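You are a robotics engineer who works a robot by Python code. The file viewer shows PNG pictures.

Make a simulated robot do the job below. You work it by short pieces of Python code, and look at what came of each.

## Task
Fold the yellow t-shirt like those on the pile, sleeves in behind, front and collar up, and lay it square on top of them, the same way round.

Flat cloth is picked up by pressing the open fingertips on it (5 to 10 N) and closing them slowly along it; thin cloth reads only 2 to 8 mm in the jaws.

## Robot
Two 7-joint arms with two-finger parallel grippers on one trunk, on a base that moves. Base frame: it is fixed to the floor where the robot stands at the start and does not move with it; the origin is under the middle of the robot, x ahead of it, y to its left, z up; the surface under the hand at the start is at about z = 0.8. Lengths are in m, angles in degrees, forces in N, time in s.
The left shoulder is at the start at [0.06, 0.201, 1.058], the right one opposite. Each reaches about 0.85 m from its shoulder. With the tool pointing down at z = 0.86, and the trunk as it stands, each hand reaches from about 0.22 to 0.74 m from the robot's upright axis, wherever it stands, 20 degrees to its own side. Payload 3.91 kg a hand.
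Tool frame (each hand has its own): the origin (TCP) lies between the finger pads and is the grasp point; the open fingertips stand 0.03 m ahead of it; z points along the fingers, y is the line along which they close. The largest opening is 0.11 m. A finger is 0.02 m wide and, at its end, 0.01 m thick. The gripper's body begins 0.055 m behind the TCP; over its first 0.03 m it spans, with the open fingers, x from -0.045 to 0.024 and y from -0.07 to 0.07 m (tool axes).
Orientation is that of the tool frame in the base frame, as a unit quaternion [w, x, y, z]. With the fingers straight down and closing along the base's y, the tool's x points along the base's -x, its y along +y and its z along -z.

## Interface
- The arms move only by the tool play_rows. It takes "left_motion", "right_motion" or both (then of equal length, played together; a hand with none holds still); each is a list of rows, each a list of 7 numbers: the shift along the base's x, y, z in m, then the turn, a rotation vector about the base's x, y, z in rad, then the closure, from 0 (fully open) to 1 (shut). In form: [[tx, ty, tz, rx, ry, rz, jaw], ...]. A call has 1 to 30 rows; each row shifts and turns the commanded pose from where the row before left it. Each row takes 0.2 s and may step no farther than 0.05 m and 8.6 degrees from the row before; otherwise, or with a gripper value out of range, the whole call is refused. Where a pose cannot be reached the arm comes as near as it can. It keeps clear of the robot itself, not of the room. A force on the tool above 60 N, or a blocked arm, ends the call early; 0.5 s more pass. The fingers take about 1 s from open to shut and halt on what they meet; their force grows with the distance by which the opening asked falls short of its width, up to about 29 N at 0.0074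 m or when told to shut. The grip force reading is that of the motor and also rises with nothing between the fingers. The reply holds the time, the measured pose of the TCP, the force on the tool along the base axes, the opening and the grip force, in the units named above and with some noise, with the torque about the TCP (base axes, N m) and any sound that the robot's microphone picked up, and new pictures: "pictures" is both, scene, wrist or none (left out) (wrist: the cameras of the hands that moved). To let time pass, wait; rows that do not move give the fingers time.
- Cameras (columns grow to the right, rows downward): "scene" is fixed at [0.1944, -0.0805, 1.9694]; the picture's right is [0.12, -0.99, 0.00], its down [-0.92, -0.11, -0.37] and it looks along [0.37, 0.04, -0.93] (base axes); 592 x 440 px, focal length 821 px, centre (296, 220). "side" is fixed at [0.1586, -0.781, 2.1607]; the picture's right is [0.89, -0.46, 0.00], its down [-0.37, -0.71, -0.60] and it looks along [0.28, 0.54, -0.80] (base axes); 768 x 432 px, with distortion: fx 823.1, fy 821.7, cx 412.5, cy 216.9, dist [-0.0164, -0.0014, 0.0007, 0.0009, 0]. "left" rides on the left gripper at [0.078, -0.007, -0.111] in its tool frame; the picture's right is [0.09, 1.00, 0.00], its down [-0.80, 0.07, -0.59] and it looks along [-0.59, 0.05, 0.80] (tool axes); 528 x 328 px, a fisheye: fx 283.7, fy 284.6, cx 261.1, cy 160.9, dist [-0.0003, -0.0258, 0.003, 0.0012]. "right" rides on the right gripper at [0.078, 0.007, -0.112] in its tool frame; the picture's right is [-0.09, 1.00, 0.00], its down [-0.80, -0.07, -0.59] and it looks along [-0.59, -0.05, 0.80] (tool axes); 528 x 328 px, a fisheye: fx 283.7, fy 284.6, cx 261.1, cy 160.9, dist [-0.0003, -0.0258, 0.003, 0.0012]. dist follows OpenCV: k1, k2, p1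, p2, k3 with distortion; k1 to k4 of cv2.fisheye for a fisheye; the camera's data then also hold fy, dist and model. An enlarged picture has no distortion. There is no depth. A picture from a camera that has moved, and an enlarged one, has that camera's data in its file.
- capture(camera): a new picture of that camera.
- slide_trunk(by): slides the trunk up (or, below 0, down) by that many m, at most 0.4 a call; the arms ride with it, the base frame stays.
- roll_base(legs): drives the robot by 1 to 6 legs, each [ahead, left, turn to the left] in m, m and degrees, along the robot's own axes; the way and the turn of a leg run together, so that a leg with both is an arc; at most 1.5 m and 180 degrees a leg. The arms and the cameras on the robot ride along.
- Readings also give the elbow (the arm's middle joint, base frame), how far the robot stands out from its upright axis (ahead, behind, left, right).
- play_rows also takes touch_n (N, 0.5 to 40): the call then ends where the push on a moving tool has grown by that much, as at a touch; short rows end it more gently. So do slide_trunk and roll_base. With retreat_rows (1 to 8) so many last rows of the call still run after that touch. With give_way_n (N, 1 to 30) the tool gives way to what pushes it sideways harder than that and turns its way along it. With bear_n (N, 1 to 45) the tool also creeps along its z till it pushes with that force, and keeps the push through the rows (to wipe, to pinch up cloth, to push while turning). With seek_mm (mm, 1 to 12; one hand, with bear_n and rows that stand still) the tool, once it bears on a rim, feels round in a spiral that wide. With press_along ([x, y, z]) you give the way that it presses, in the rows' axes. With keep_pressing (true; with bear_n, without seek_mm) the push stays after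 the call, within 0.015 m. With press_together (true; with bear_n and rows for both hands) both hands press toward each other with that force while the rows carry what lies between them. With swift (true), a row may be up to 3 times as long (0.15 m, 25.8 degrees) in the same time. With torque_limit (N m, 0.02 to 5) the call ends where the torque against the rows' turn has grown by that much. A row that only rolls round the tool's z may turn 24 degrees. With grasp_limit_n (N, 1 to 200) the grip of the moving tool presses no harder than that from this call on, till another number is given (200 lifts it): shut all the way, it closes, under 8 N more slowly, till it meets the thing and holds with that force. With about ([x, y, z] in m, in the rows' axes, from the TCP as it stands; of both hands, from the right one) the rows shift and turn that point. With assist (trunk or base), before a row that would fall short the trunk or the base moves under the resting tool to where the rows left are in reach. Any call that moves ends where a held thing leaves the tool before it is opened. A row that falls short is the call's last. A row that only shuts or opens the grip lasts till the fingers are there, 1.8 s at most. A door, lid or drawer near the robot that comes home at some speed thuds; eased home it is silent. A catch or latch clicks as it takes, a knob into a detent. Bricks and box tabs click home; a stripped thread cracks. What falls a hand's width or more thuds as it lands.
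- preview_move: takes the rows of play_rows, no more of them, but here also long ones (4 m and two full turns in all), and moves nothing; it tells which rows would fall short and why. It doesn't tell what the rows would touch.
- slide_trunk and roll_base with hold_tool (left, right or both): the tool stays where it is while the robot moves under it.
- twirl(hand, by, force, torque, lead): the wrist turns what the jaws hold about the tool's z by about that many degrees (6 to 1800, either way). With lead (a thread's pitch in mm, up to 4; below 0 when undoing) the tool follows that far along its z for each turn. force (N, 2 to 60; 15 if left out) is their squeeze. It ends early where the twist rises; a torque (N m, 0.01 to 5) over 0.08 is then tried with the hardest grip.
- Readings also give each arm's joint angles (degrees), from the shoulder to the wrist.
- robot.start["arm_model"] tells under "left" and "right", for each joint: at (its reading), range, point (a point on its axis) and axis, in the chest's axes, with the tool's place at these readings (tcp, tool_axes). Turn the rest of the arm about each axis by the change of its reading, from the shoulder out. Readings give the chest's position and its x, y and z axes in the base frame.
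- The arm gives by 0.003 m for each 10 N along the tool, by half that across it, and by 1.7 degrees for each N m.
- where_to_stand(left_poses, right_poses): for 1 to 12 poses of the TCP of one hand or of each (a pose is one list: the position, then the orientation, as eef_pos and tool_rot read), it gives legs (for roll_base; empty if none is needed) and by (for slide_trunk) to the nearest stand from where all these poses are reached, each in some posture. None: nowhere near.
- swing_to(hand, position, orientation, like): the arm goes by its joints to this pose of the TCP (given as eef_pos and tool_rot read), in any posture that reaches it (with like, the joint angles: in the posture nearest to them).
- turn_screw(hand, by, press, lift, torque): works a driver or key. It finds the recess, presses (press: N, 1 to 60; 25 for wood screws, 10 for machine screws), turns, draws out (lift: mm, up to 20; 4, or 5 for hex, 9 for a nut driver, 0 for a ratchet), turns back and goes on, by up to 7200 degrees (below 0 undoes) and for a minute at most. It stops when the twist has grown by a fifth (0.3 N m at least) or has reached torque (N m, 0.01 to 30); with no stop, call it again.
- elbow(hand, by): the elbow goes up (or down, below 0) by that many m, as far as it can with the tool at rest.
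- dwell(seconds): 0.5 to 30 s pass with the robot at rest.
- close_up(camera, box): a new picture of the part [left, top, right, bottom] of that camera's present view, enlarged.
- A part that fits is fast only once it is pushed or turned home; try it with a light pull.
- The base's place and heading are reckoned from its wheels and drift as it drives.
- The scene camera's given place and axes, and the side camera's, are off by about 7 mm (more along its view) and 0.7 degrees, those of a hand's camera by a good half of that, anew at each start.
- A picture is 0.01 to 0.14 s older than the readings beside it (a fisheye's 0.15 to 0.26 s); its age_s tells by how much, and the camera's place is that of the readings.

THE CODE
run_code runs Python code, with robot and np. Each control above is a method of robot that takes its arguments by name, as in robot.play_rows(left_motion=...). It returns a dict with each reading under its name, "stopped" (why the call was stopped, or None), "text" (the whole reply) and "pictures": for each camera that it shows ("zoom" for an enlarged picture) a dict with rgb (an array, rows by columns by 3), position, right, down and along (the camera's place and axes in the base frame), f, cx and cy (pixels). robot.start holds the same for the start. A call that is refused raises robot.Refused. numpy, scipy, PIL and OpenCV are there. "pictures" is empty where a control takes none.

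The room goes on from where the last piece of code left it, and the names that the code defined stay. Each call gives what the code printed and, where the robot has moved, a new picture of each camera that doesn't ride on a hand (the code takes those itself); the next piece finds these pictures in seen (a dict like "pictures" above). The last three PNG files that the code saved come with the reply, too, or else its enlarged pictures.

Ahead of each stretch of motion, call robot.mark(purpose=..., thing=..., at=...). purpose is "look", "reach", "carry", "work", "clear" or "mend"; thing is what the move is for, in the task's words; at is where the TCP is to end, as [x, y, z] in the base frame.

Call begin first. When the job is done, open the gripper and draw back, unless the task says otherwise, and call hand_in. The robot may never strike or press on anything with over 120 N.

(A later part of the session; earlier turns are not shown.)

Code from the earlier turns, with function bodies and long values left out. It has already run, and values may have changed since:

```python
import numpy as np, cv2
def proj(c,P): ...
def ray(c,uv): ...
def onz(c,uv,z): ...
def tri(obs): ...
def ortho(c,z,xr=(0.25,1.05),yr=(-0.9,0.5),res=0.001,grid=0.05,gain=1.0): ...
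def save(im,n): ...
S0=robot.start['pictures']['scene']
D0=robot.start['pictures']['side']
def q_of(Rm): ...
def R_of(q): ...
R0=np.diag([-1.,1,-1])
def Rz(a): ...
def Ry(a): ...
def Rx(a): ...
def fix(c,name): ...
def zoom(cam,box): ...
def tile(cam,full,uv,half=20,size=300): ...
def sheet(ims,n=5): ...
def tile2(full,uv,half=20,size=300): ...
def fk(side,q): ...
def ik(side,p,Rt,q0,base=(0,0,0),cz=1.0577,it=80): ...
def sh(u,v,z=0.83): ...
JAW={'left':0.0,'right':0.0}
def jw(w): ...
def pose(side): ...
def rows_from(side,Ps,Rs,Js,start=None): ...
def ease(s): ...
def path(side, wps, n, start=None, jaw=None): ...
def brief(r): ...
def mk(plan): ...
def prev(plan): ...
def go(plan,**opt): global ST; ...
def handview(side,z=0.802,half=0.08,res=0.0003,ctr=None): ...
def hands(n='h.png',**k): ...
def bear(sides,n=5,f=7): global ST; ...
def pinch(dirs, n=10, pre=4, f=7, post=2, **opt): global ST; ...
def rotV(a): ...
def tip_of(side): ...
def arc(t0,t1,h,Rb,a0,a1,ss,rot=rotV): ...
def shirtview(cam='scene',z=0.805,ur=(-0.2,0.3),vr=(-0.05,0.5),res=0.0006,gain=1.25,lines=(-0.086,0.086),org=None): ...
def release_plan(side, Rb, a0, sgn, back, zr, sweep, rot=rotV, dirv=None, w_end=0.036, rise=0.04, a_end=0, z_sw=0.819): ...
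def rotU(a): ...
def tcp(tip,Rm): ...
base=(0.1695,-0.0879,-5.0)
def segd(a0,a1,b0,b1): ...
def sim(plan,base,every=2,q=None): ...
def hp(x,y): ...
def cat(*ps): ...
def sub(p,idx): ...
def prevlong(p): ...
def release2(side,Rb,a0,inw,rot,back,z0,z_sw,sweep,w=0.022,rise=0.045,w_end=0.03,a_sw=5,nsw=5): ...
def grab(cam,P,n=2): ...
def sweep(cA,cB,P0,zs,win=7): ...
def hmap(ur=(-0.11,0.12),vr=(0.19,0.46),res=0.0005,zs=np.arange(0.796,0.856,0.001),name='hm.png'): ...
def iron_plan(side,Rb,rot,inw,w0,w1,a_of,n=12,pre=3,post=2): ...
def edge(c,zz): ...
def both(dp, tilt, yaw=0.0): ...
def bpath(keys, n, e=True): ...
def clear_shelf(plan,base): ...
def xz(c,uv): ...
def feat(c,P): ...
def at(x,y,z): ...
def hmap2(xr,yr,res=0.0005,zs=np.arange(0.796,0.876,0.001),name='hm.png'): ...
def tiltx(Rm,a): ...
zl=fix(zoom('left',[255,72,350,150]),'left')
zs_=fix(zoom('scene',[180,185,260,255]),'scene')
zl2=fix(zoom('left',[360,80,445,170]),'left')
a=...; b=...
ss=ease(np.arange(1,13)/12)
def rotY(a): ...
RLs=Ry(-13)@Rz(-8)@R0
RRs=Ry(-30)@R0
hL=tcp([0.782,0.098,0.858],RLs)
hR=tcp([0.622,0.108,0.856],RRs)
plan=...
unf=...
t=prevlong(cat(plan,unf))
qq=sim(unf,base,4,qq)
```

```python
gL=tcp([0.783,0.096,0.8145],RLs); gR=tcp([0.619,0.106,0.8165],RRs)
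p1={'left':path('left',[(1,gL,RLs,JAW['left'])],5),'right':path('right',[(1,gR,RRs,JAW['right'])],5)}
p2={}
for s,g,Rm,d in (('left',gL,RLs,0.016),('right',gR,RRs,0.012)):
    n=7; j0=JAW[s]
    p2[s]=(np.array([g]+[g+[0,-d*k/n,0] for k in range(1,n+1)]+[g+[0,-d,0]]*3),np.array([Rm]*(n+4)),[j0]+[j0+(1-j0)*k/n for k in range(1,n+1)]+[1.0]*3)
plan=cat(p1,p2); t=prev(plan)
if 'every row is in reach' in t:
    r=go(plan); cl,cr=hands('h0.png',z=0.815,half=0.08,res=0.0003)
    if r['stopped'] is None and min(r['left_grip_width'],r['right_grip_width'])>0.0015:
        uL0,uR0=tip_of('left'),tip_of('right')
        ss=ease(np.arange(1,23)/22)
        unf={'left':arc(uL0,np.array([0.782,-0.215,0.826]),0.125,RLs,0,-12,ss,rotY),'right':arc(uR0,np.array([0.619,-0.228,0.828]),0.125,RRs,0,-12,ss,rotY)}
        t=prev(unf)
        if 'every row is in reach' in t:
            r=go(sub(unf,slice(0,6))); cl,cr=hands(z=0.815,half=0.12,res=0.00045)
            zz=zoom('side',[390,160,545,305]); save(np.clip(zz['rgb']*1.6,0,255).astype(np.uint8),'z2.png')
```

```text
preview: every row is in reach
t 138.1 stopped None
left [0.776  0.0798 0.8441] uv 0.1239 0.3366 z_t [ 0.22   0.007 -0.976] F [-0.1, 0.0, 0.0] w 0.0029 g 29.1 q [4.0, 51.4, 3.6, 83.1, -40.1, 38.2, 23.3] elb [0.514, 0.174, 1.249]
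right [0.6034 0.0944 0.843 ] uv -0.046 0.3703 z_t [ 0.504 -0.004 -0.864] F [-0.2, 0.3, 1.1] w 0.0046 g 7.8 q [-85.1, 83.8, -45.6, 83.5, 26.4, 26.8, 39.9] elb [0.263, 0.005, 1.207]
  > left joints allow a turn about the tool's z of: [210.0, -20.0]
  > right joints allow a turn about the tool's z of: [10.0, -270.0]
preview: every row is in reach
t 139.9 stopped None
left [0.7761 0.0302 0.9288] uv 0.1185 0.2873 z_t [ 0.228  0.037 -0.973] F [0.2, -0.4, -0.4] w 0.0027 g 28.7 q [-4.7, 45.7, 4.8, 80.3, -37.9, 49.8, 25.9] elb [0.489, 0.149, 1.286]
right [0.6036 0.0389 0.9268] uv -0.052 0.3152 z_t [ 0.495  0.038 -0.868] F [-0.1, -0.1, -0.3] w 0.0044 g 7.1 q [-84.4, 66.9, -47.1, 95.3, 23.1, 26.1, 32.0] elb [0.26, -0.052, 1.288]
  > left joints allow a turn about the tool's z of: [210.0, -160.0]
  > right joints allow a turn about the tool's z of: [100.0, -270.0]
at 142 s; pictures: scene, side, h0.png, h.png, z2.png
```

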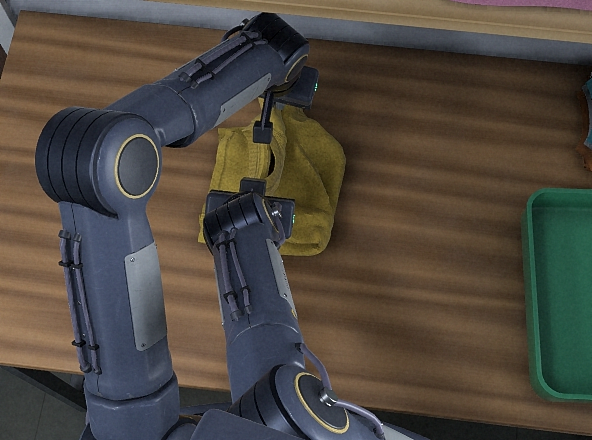

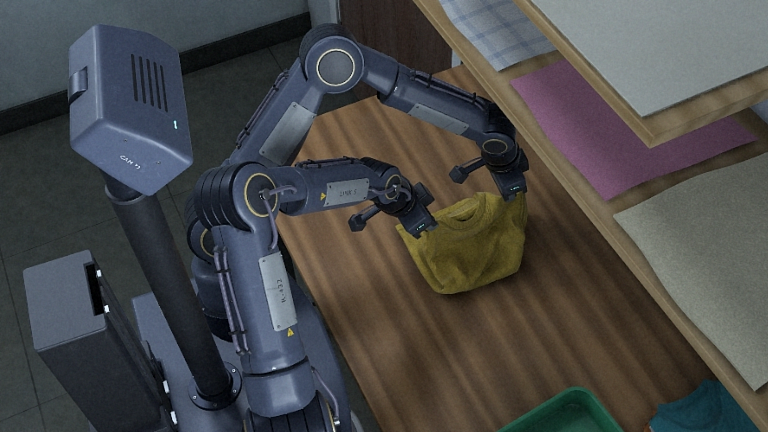

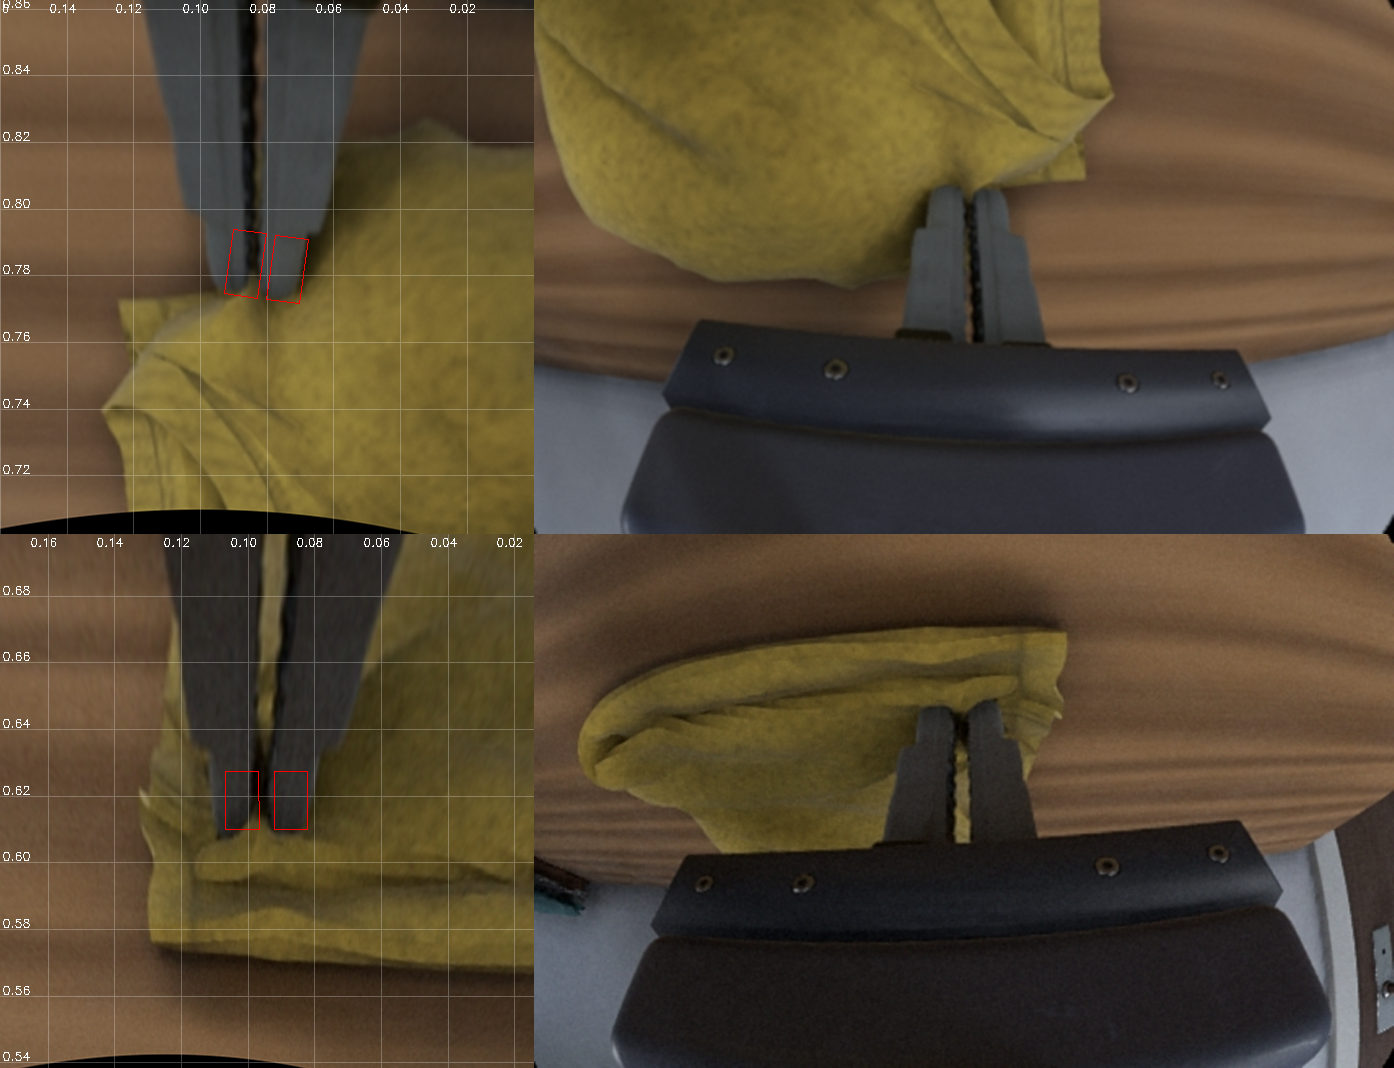

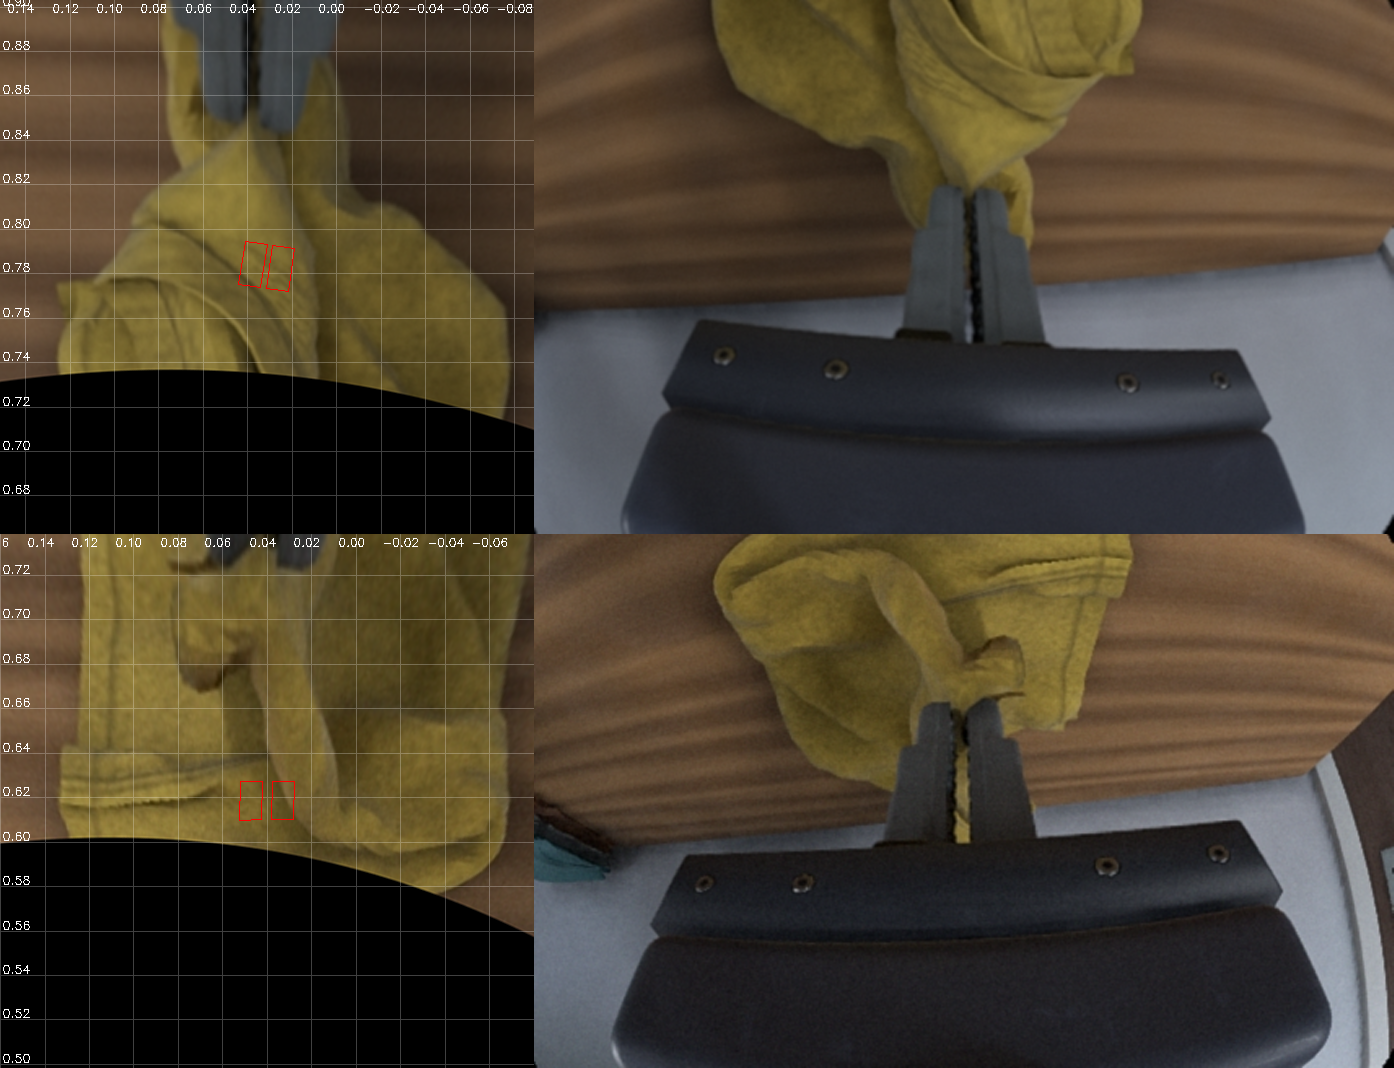

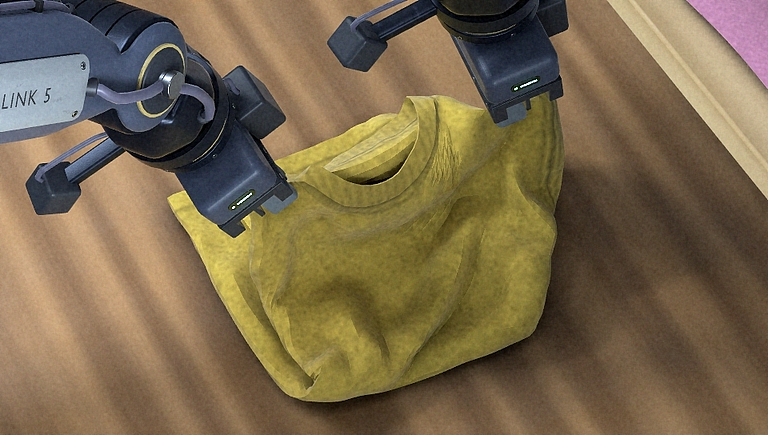

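```python
unf={'left':arc(uL0,np.array([0.782,-0.228,0.826]),0.125,RLs,0,-12,ss,rotY),'right':arc(uR0,np.array([0.619,-0.238,0.828]),0.125,RRs,0,-12,ss,rotY)}
plan=sub(unf,slice(6,22)); t=prev(plan)
def topview(cam,xr=(0.5,0.92),yr=(-0.36,0.2),z=0.81,res=0.0006,gain=1.3):
    full_=fix(S0 if cam=='scene' else D0,cam); H,W=full_['rgb'].shape[:2]
    ym=(yr[0]+yr[1])/2; out=[]
    for y0,y1 in ((ym,yr[1]),(yr[0],ym)):
        P=np.array([[x,y,z] for x in xr for y in (y0,y1)]); c=grab(cam,P,1); c['rgb']=np.uint8(c['rgb'])
        out.append(ortho(c,z,xr,(y0,y1),res,grid=0.05,gain=gain))
    return np.hstack(out)
if 'every row is in reach' in t:
    r=go(plan); cl,cr=hands(z=0.812,half=0.12,res=0.00045)
    save(topview('scene'),'s.png'); save(topview('side',gain=1.6),'s2.png')
```

```text
preview: every row is in reach
t 150.9 stopped None
left [ 0.7751 -0.2339  0.8542] uv 0.088 0.0249 z_t [ 0.225  0.205 -0.952] F [0.0, -0.4, -0.2] w 0.0027 g 28.9 q [-30.7, 83.7, 2.9, 37.1, -39.9, 71.3, 42.0] elb [0.518, -0.065, 1.151]
right [ 0.6043 -0.2438  0.8534] uv -0.0828 0.0341 z_t [ 0.505  0.182 -0.844] F [-0.1, 0.0, 0.2] w 0.0044 g 7.0 q [-15.1, 40.0, -11.6, 126.8, 3.4, -14.9, -2.3] elb [0.414, -0.347, 1.32]
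  > left joints allow a turn about the tool's z of: [220.0, -140.0]
  > right joints allow a turn about the tool's z of: [300.0, -260.0]
at 151 s; pictures: scene, side, h.png, s.png, s2.png
```

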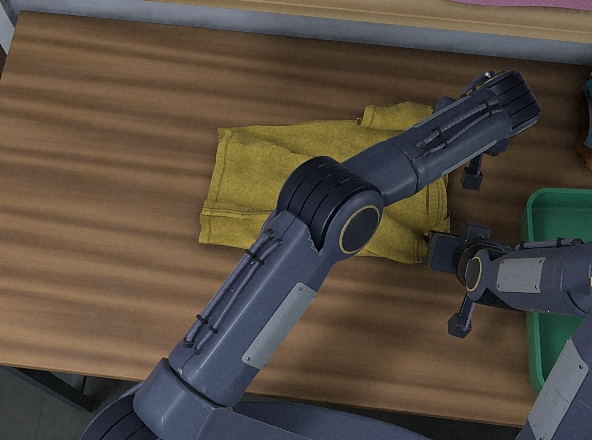

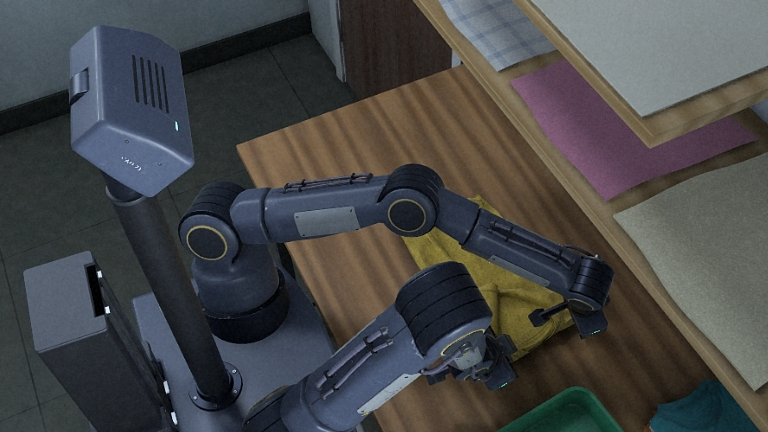

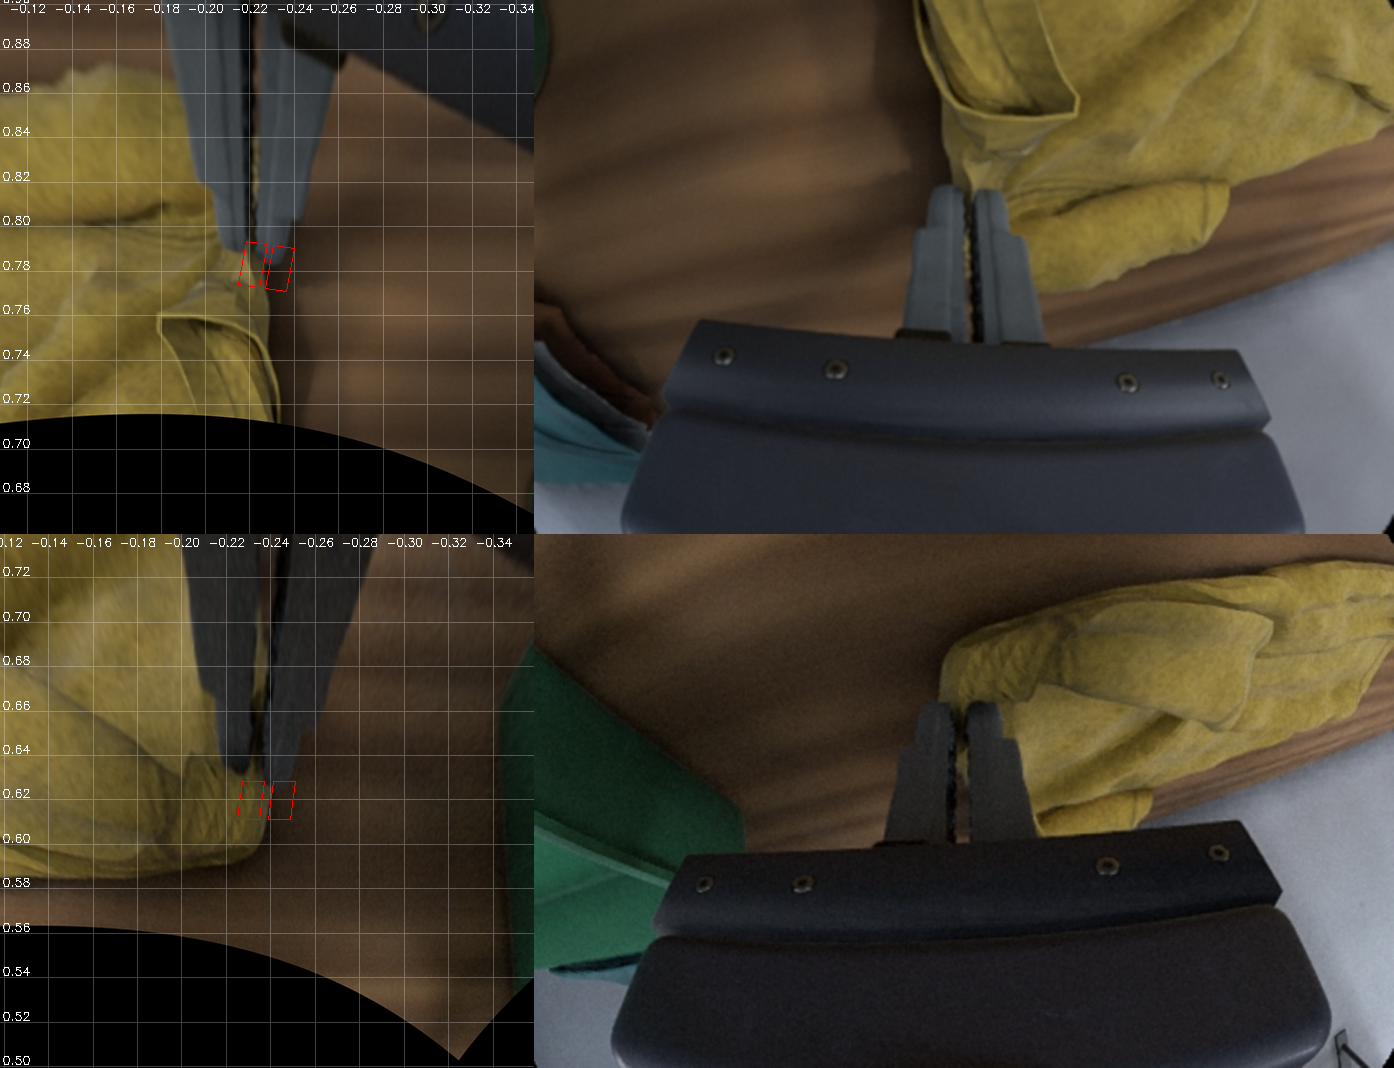

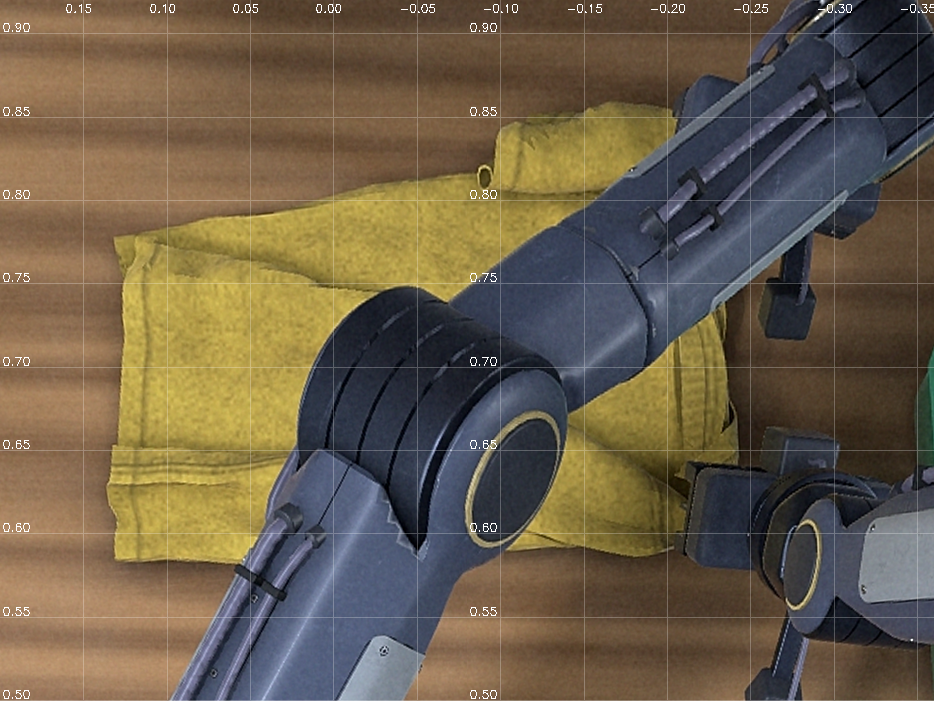

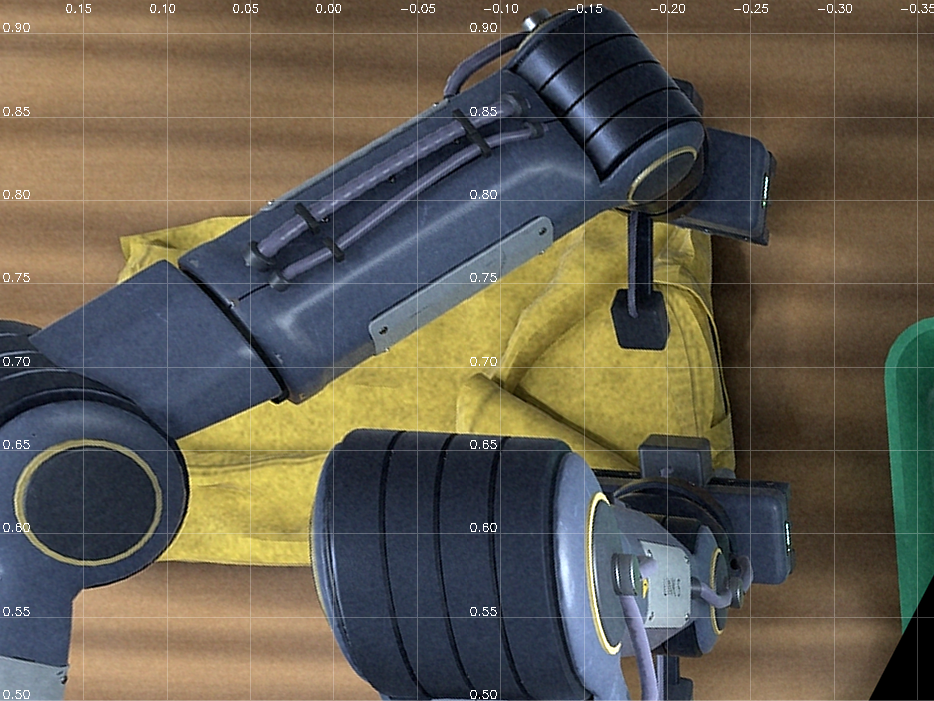

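```python
Ym=np.array([0,-1.,0])
pa={'left':release2('left',RLs,-12,Ym,rotY,-0.020,0.820,0.812,0.036,w=0.018,rise=0.04,w_end=0.018,a_sw=0,nsw=3),
    'right':release2('right',RRs,-12,Ym,rotY,-0.016,0.822,0.817,0.030,w=0.018,rise=0.04,w_end=0.018,a_sw=0,nsw=3)}
pa=sub(pa,slice(0,9))
st={s:(pa[s][0][-1],pa[s][1][-1]) for s in pa}
pb={'left':path('left',[(0.2,st['left'][0]+[-0.01,0.0,0.045],RLs,jw(0.025)),(1,[0.70,0.19,0.93],Ry(-5)@Rz(-70)@R0,jw(0.036))],17,start=st['left'],jaw=jw(0.018)),
    'right':path('right',[(0.2,st['right'][0]+[-0.005,0.006,0.05],RRs,jw(0.025)),(1,[0.66,-0.30,0.95],Ry(-10)@Rz(70)@R0,jw(0.04))],17,start=st['right'],jaw=jw(0.018))}
plan=cat(pa,pb); print(pa['right'][0][-1],pa['left'][0][-1]); t=prev(plan)
if 'every row is in reach' in t:
    robot.mark(purpose='clear',thing='yellow t-shirt, shoulders',at=[0.70,0.19,0.93])
    r=go(plan); cl,cr=hands(z=0.808,half=0.16,res=0.0006)
    save(topview('scene'),'s.png'); save(topview('side',gain=1.6),'s2.png')
```

```text
[ 0.60445066 -0.29233907  0.84298076] [ 0.7742886  -0.29167718  0.84104326]
Traceback (most recent call last):
  File "code46", line 9, in <module>
    plan=cat(pa,pb); print(pa['right'][0][-1],pa['left'][0][-1]); t=prev(plan)
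                                                                    ~~~~^^^^^^
  File "code10", line 35, in prev
    t=robot.preview_move(**mk(plan))['text']; print('preview:',t); return t
                           ~~^^^^^^
  File "code10", line 31, in mk
    assert np.linalg.norm(a[:,:3],axis=1).max()<=0.05 and np.degrees(np.linalg.norm(a[:,3:6],axis=1)).max()<=8.6,(s,np.linalg.norm(a[:,:3],axis=1).max(),np.degrees(np.linalg.norm(a[:,3:6],axis=1)).max())
           ^^^^^^^^^^^^^^^^^^^^^^^^^^^^^^^^^^^^^^^^^^^^^^^^^^^^^^^^^^^^^^^^^^^^^^^^^^^^^^^^^^^^^^^^^^^^^^^^^^^^^
AssertionError: ('left', np.float64(0.05652264389369528), np.float64(5.9659612388582195))
at 151 s; pictures: none, as the robot has not moved
```

```python
pb={'left':path('left',[(0.16,st['left'][0]+[-0.01,0.006,0.045],RLs,jw(0.025)),(1,[0.70,0.19,0.93],Ry(-5)@Rz(-70)@R0,jw(0.036))],21,start=st['left'],jaw=jw(0.018)),
    'right':path('right',[(0.16,st['right'][0]+[-0.005,0.006,0.05],RRs,jw(0.025)),(1,[0.66,-0.30,0.95],Ry(-10)@Rz(70)@R0,jw(0.04))],21,start=st['right'],jaw=jw(0.018))}
plan=cat(pa,pb); t=prev(plan)
if 'every row is in reach' in t:
    robot.mark(purpose='clear',thing='yellow t-shirt, shoulders',at=[0.70,0.19,0.93])
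    r=go(plan); cl,cr=hands(z=0.808,half=0.16,res=0.0006)
    save(topview('scene'),'s.png'); save(topview('side',gain=1.6),'s2.png')
```

```text
preview: every row is in reach
t 158.4 stopped None
left [0.7003 0.1903 0.9303] uv 0.061 0.4548 z_t [ 0.091 -0.003 -0.996] F [-0.2, -0.1, -0.4] w 0.0367 g 0.0 q [26.2, 33.0, 20.8, 92.4, -38.7, 53.8, -52.6] elb [0.423, 0.266, 1.297]
right [ 0.6592 -0.2992  0.9503] uv -0.0344 -0.027 z_t [ 0.167  0.    -0.986] F [-0.2, -0.1, 0.1] w 0.0393 g 0.0 q [-23.8, 34.3, -21.1, 98.4, -12.4, 42.2, -61.1] elb [0.38, -0.332, 1.347]
  > left joints allow a turn about the tool's z of: [130.0, -290.0]
  > right joints allow a turn about the tool's z of: [290.0, -130.0]
at 158 s; pictures: scene, side, h.png, s.png, s2.png
```

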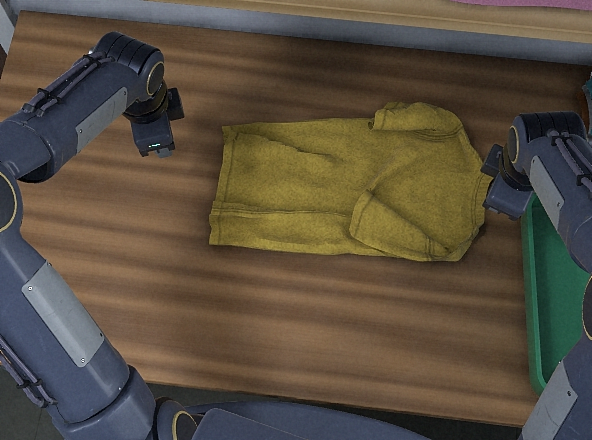

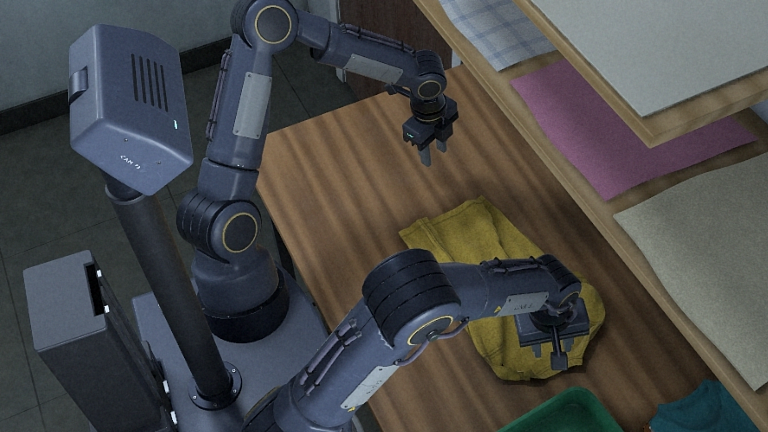

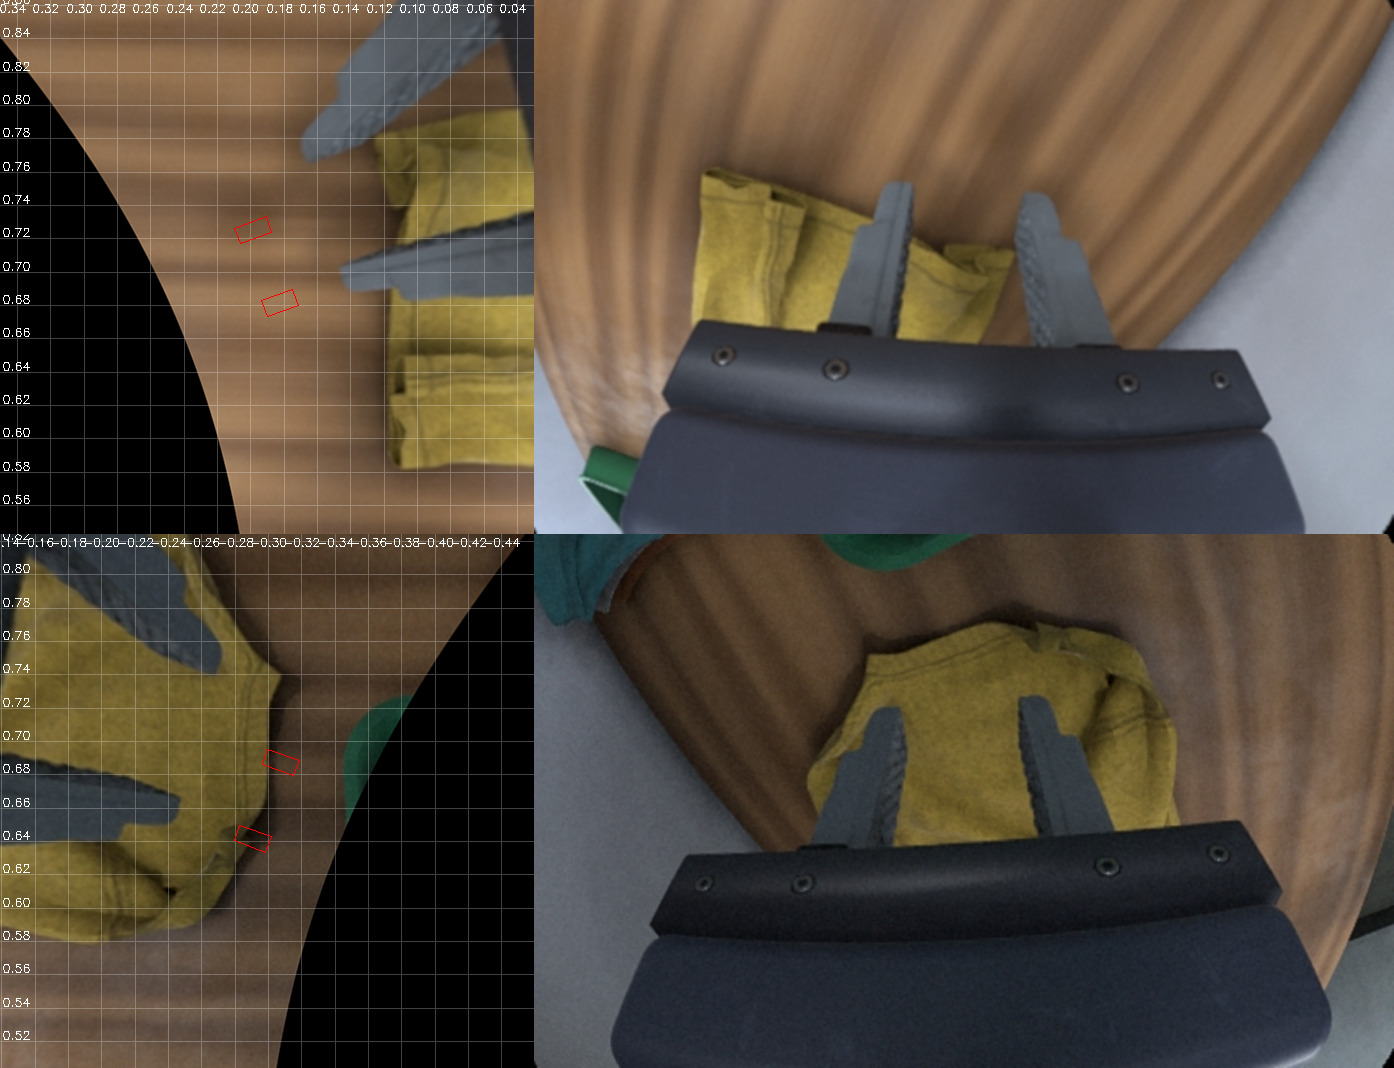

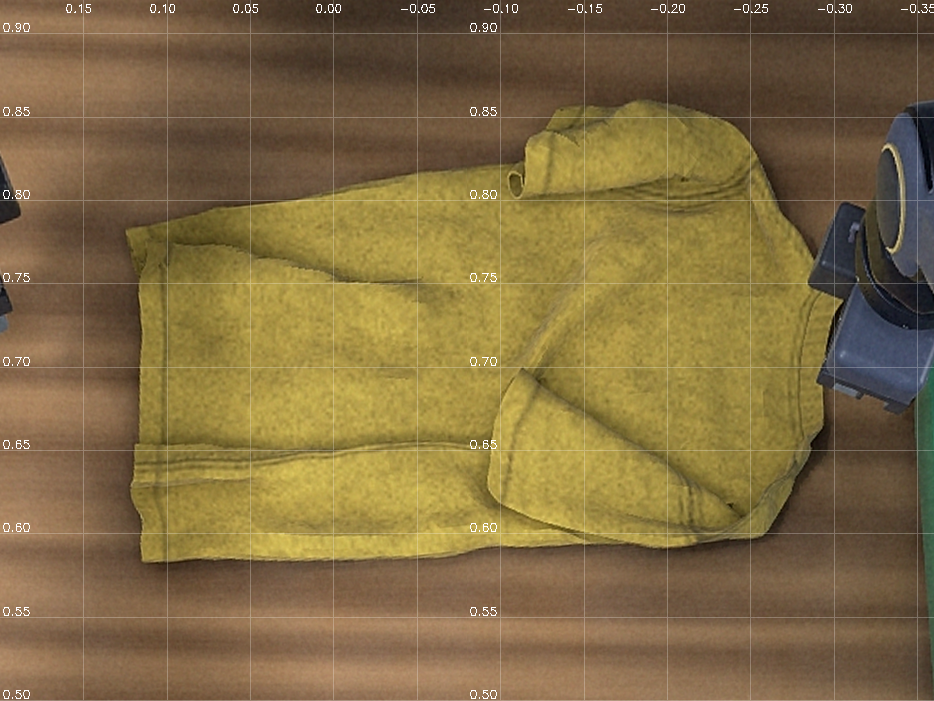

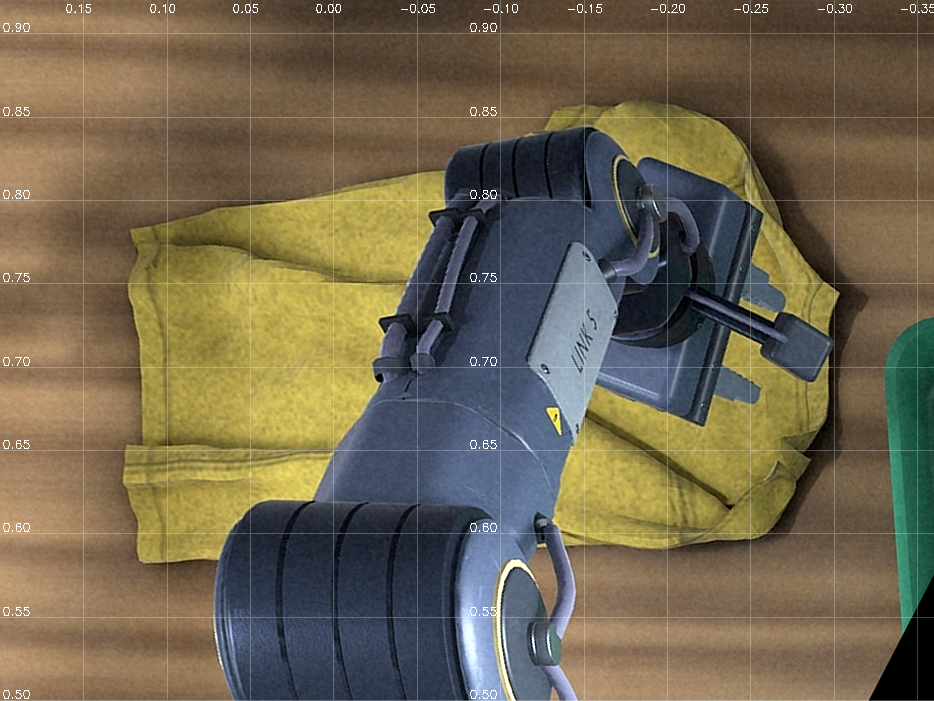

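```python
zz=zoom('scene',[345,85,495,200]); save(cv2.resize(np.clip(zz['rgb']*1.6,0,255).astype(np.uint8),None,fx=1.7,fy=1.7,interpolation=cv2.INTER_CUBIC),'z1.png')
zz=zoom('scene',[335,170,495,275]); save(cv2.resize(np.clip(zz['rgb']*1.6,0,255).astype(np.uint8),None,fx=1.7,fy=1.7,interpolation=cv2.INTER_CUBIC),'z2.png')
a=zoom('scene',[210,110,310,185]); b=zoom('left',[225,130,310,215]); c=zoom('side',[445,185,535,250])
def fit(z,h=440,g=1.5): return cv2.resize(np.clip(z['rgb']*g,0,255).astype(np.uint8),(int(z['rgb'].shape[1]*h/z['rgb'].shape[0]),h))
save(np.vstack([np.hstack([fit(a),fit(b)]),cv2.copyMakeBorder(fit(c),0,0,0,1032-fit(c).shape[1],0)]),'z3.png')
```

```text
at 158 s; pictures: z1.png, z2.png, z3.png
```

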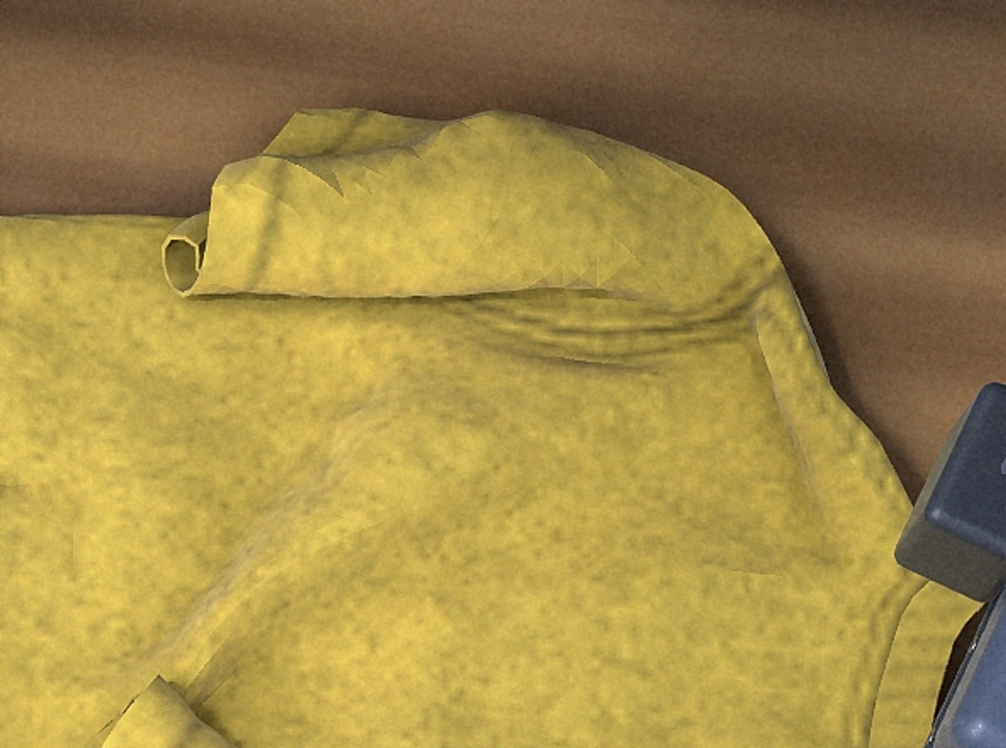

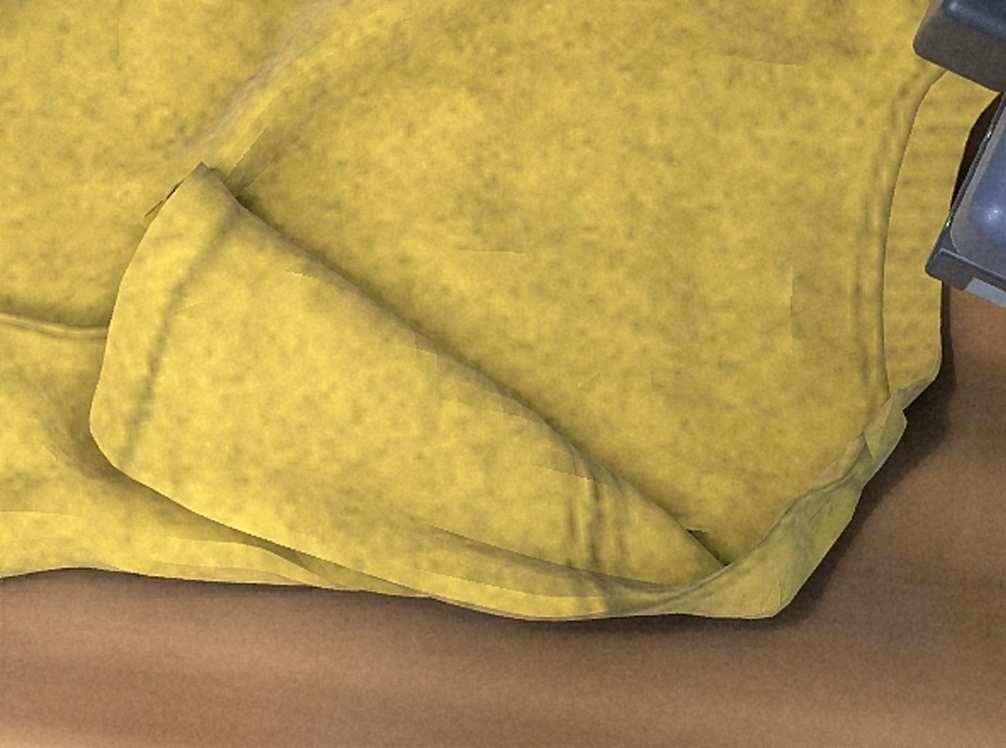

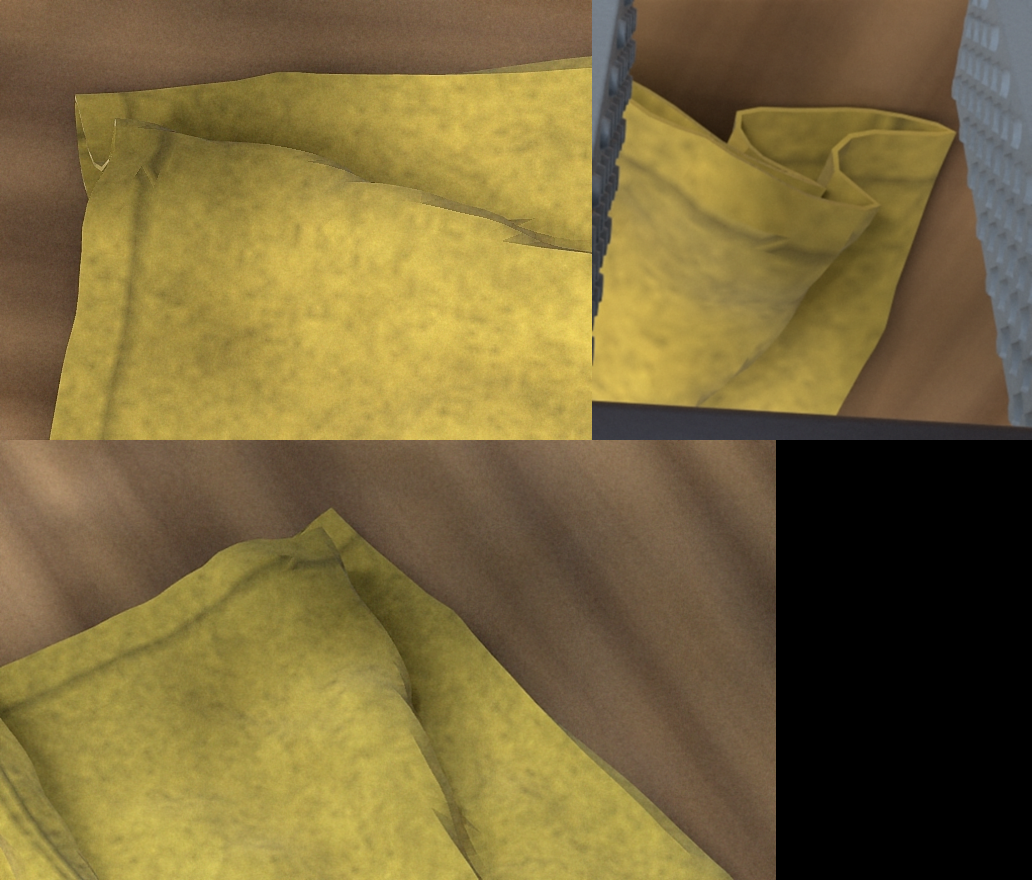

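```python
RRa=Rz(55)@R0; RLa=Rz(-88)@R0
hR=tcp([0.690,-0.126,0.848],RRa); hL=tcp([0.790,0.080,0.845],RLa)
pL,_=pose('left'); pR,_=pose('right')
plan={'left':path('left',[(0.75,hL+[-0.01,0.012,0.018],RLa,jw(0.006)),(1,hL,RLa,jw(0.004))],10),
      'right':path('right',[(0.75,hR+[-0.003,-0.02,0.025],RRa,jw(0.036)),(1,hR,RRa,jw(0.036))],10)}
t=prev(plan)
if 'every row is in reach' in t:
    robot.mark(purpose='mend',thing='yellow t-shirt, near sleeve',at=[0.690,-0.126,0.838])
    r=go(plan); cl,cr=hands(z=0.81,half=0.08,res=0.0003)
```

```text
preview: every row is in reach
t 160.9 stopped None
left [0.7904 0.0794 0.8744] uv 0.1382 0.3346 z_t [-0.     0.003 -1.   ] F [-0.2, 0.0, -0.3] w 0.0053 g 0.1 q [11.9, 57.2, 21.5, 66.0, -42.7, 65.7, -62.3] elb [0.531, 0.201, 1.209]
right [ 0.6897 -0.1261  0.8782] uv 0.0152 0.1416 z_t [ 0.007 -0.005 -1.   ] F [-0.1, 0.0, 0.1] w 0.0365 g 0.0 q [-35.6, 59.9, -19.4, 77.7, -2.4, 52.0, -34.5] elb [0.454, -0.213, 1.275]
  > left joints allow a turn about the tool's z of: [120.0, -280.0]
  > right joints allow a turn about the tool's z of: [240.0, -170.0]
at 161 s; pictures: scene, side, h.png
```

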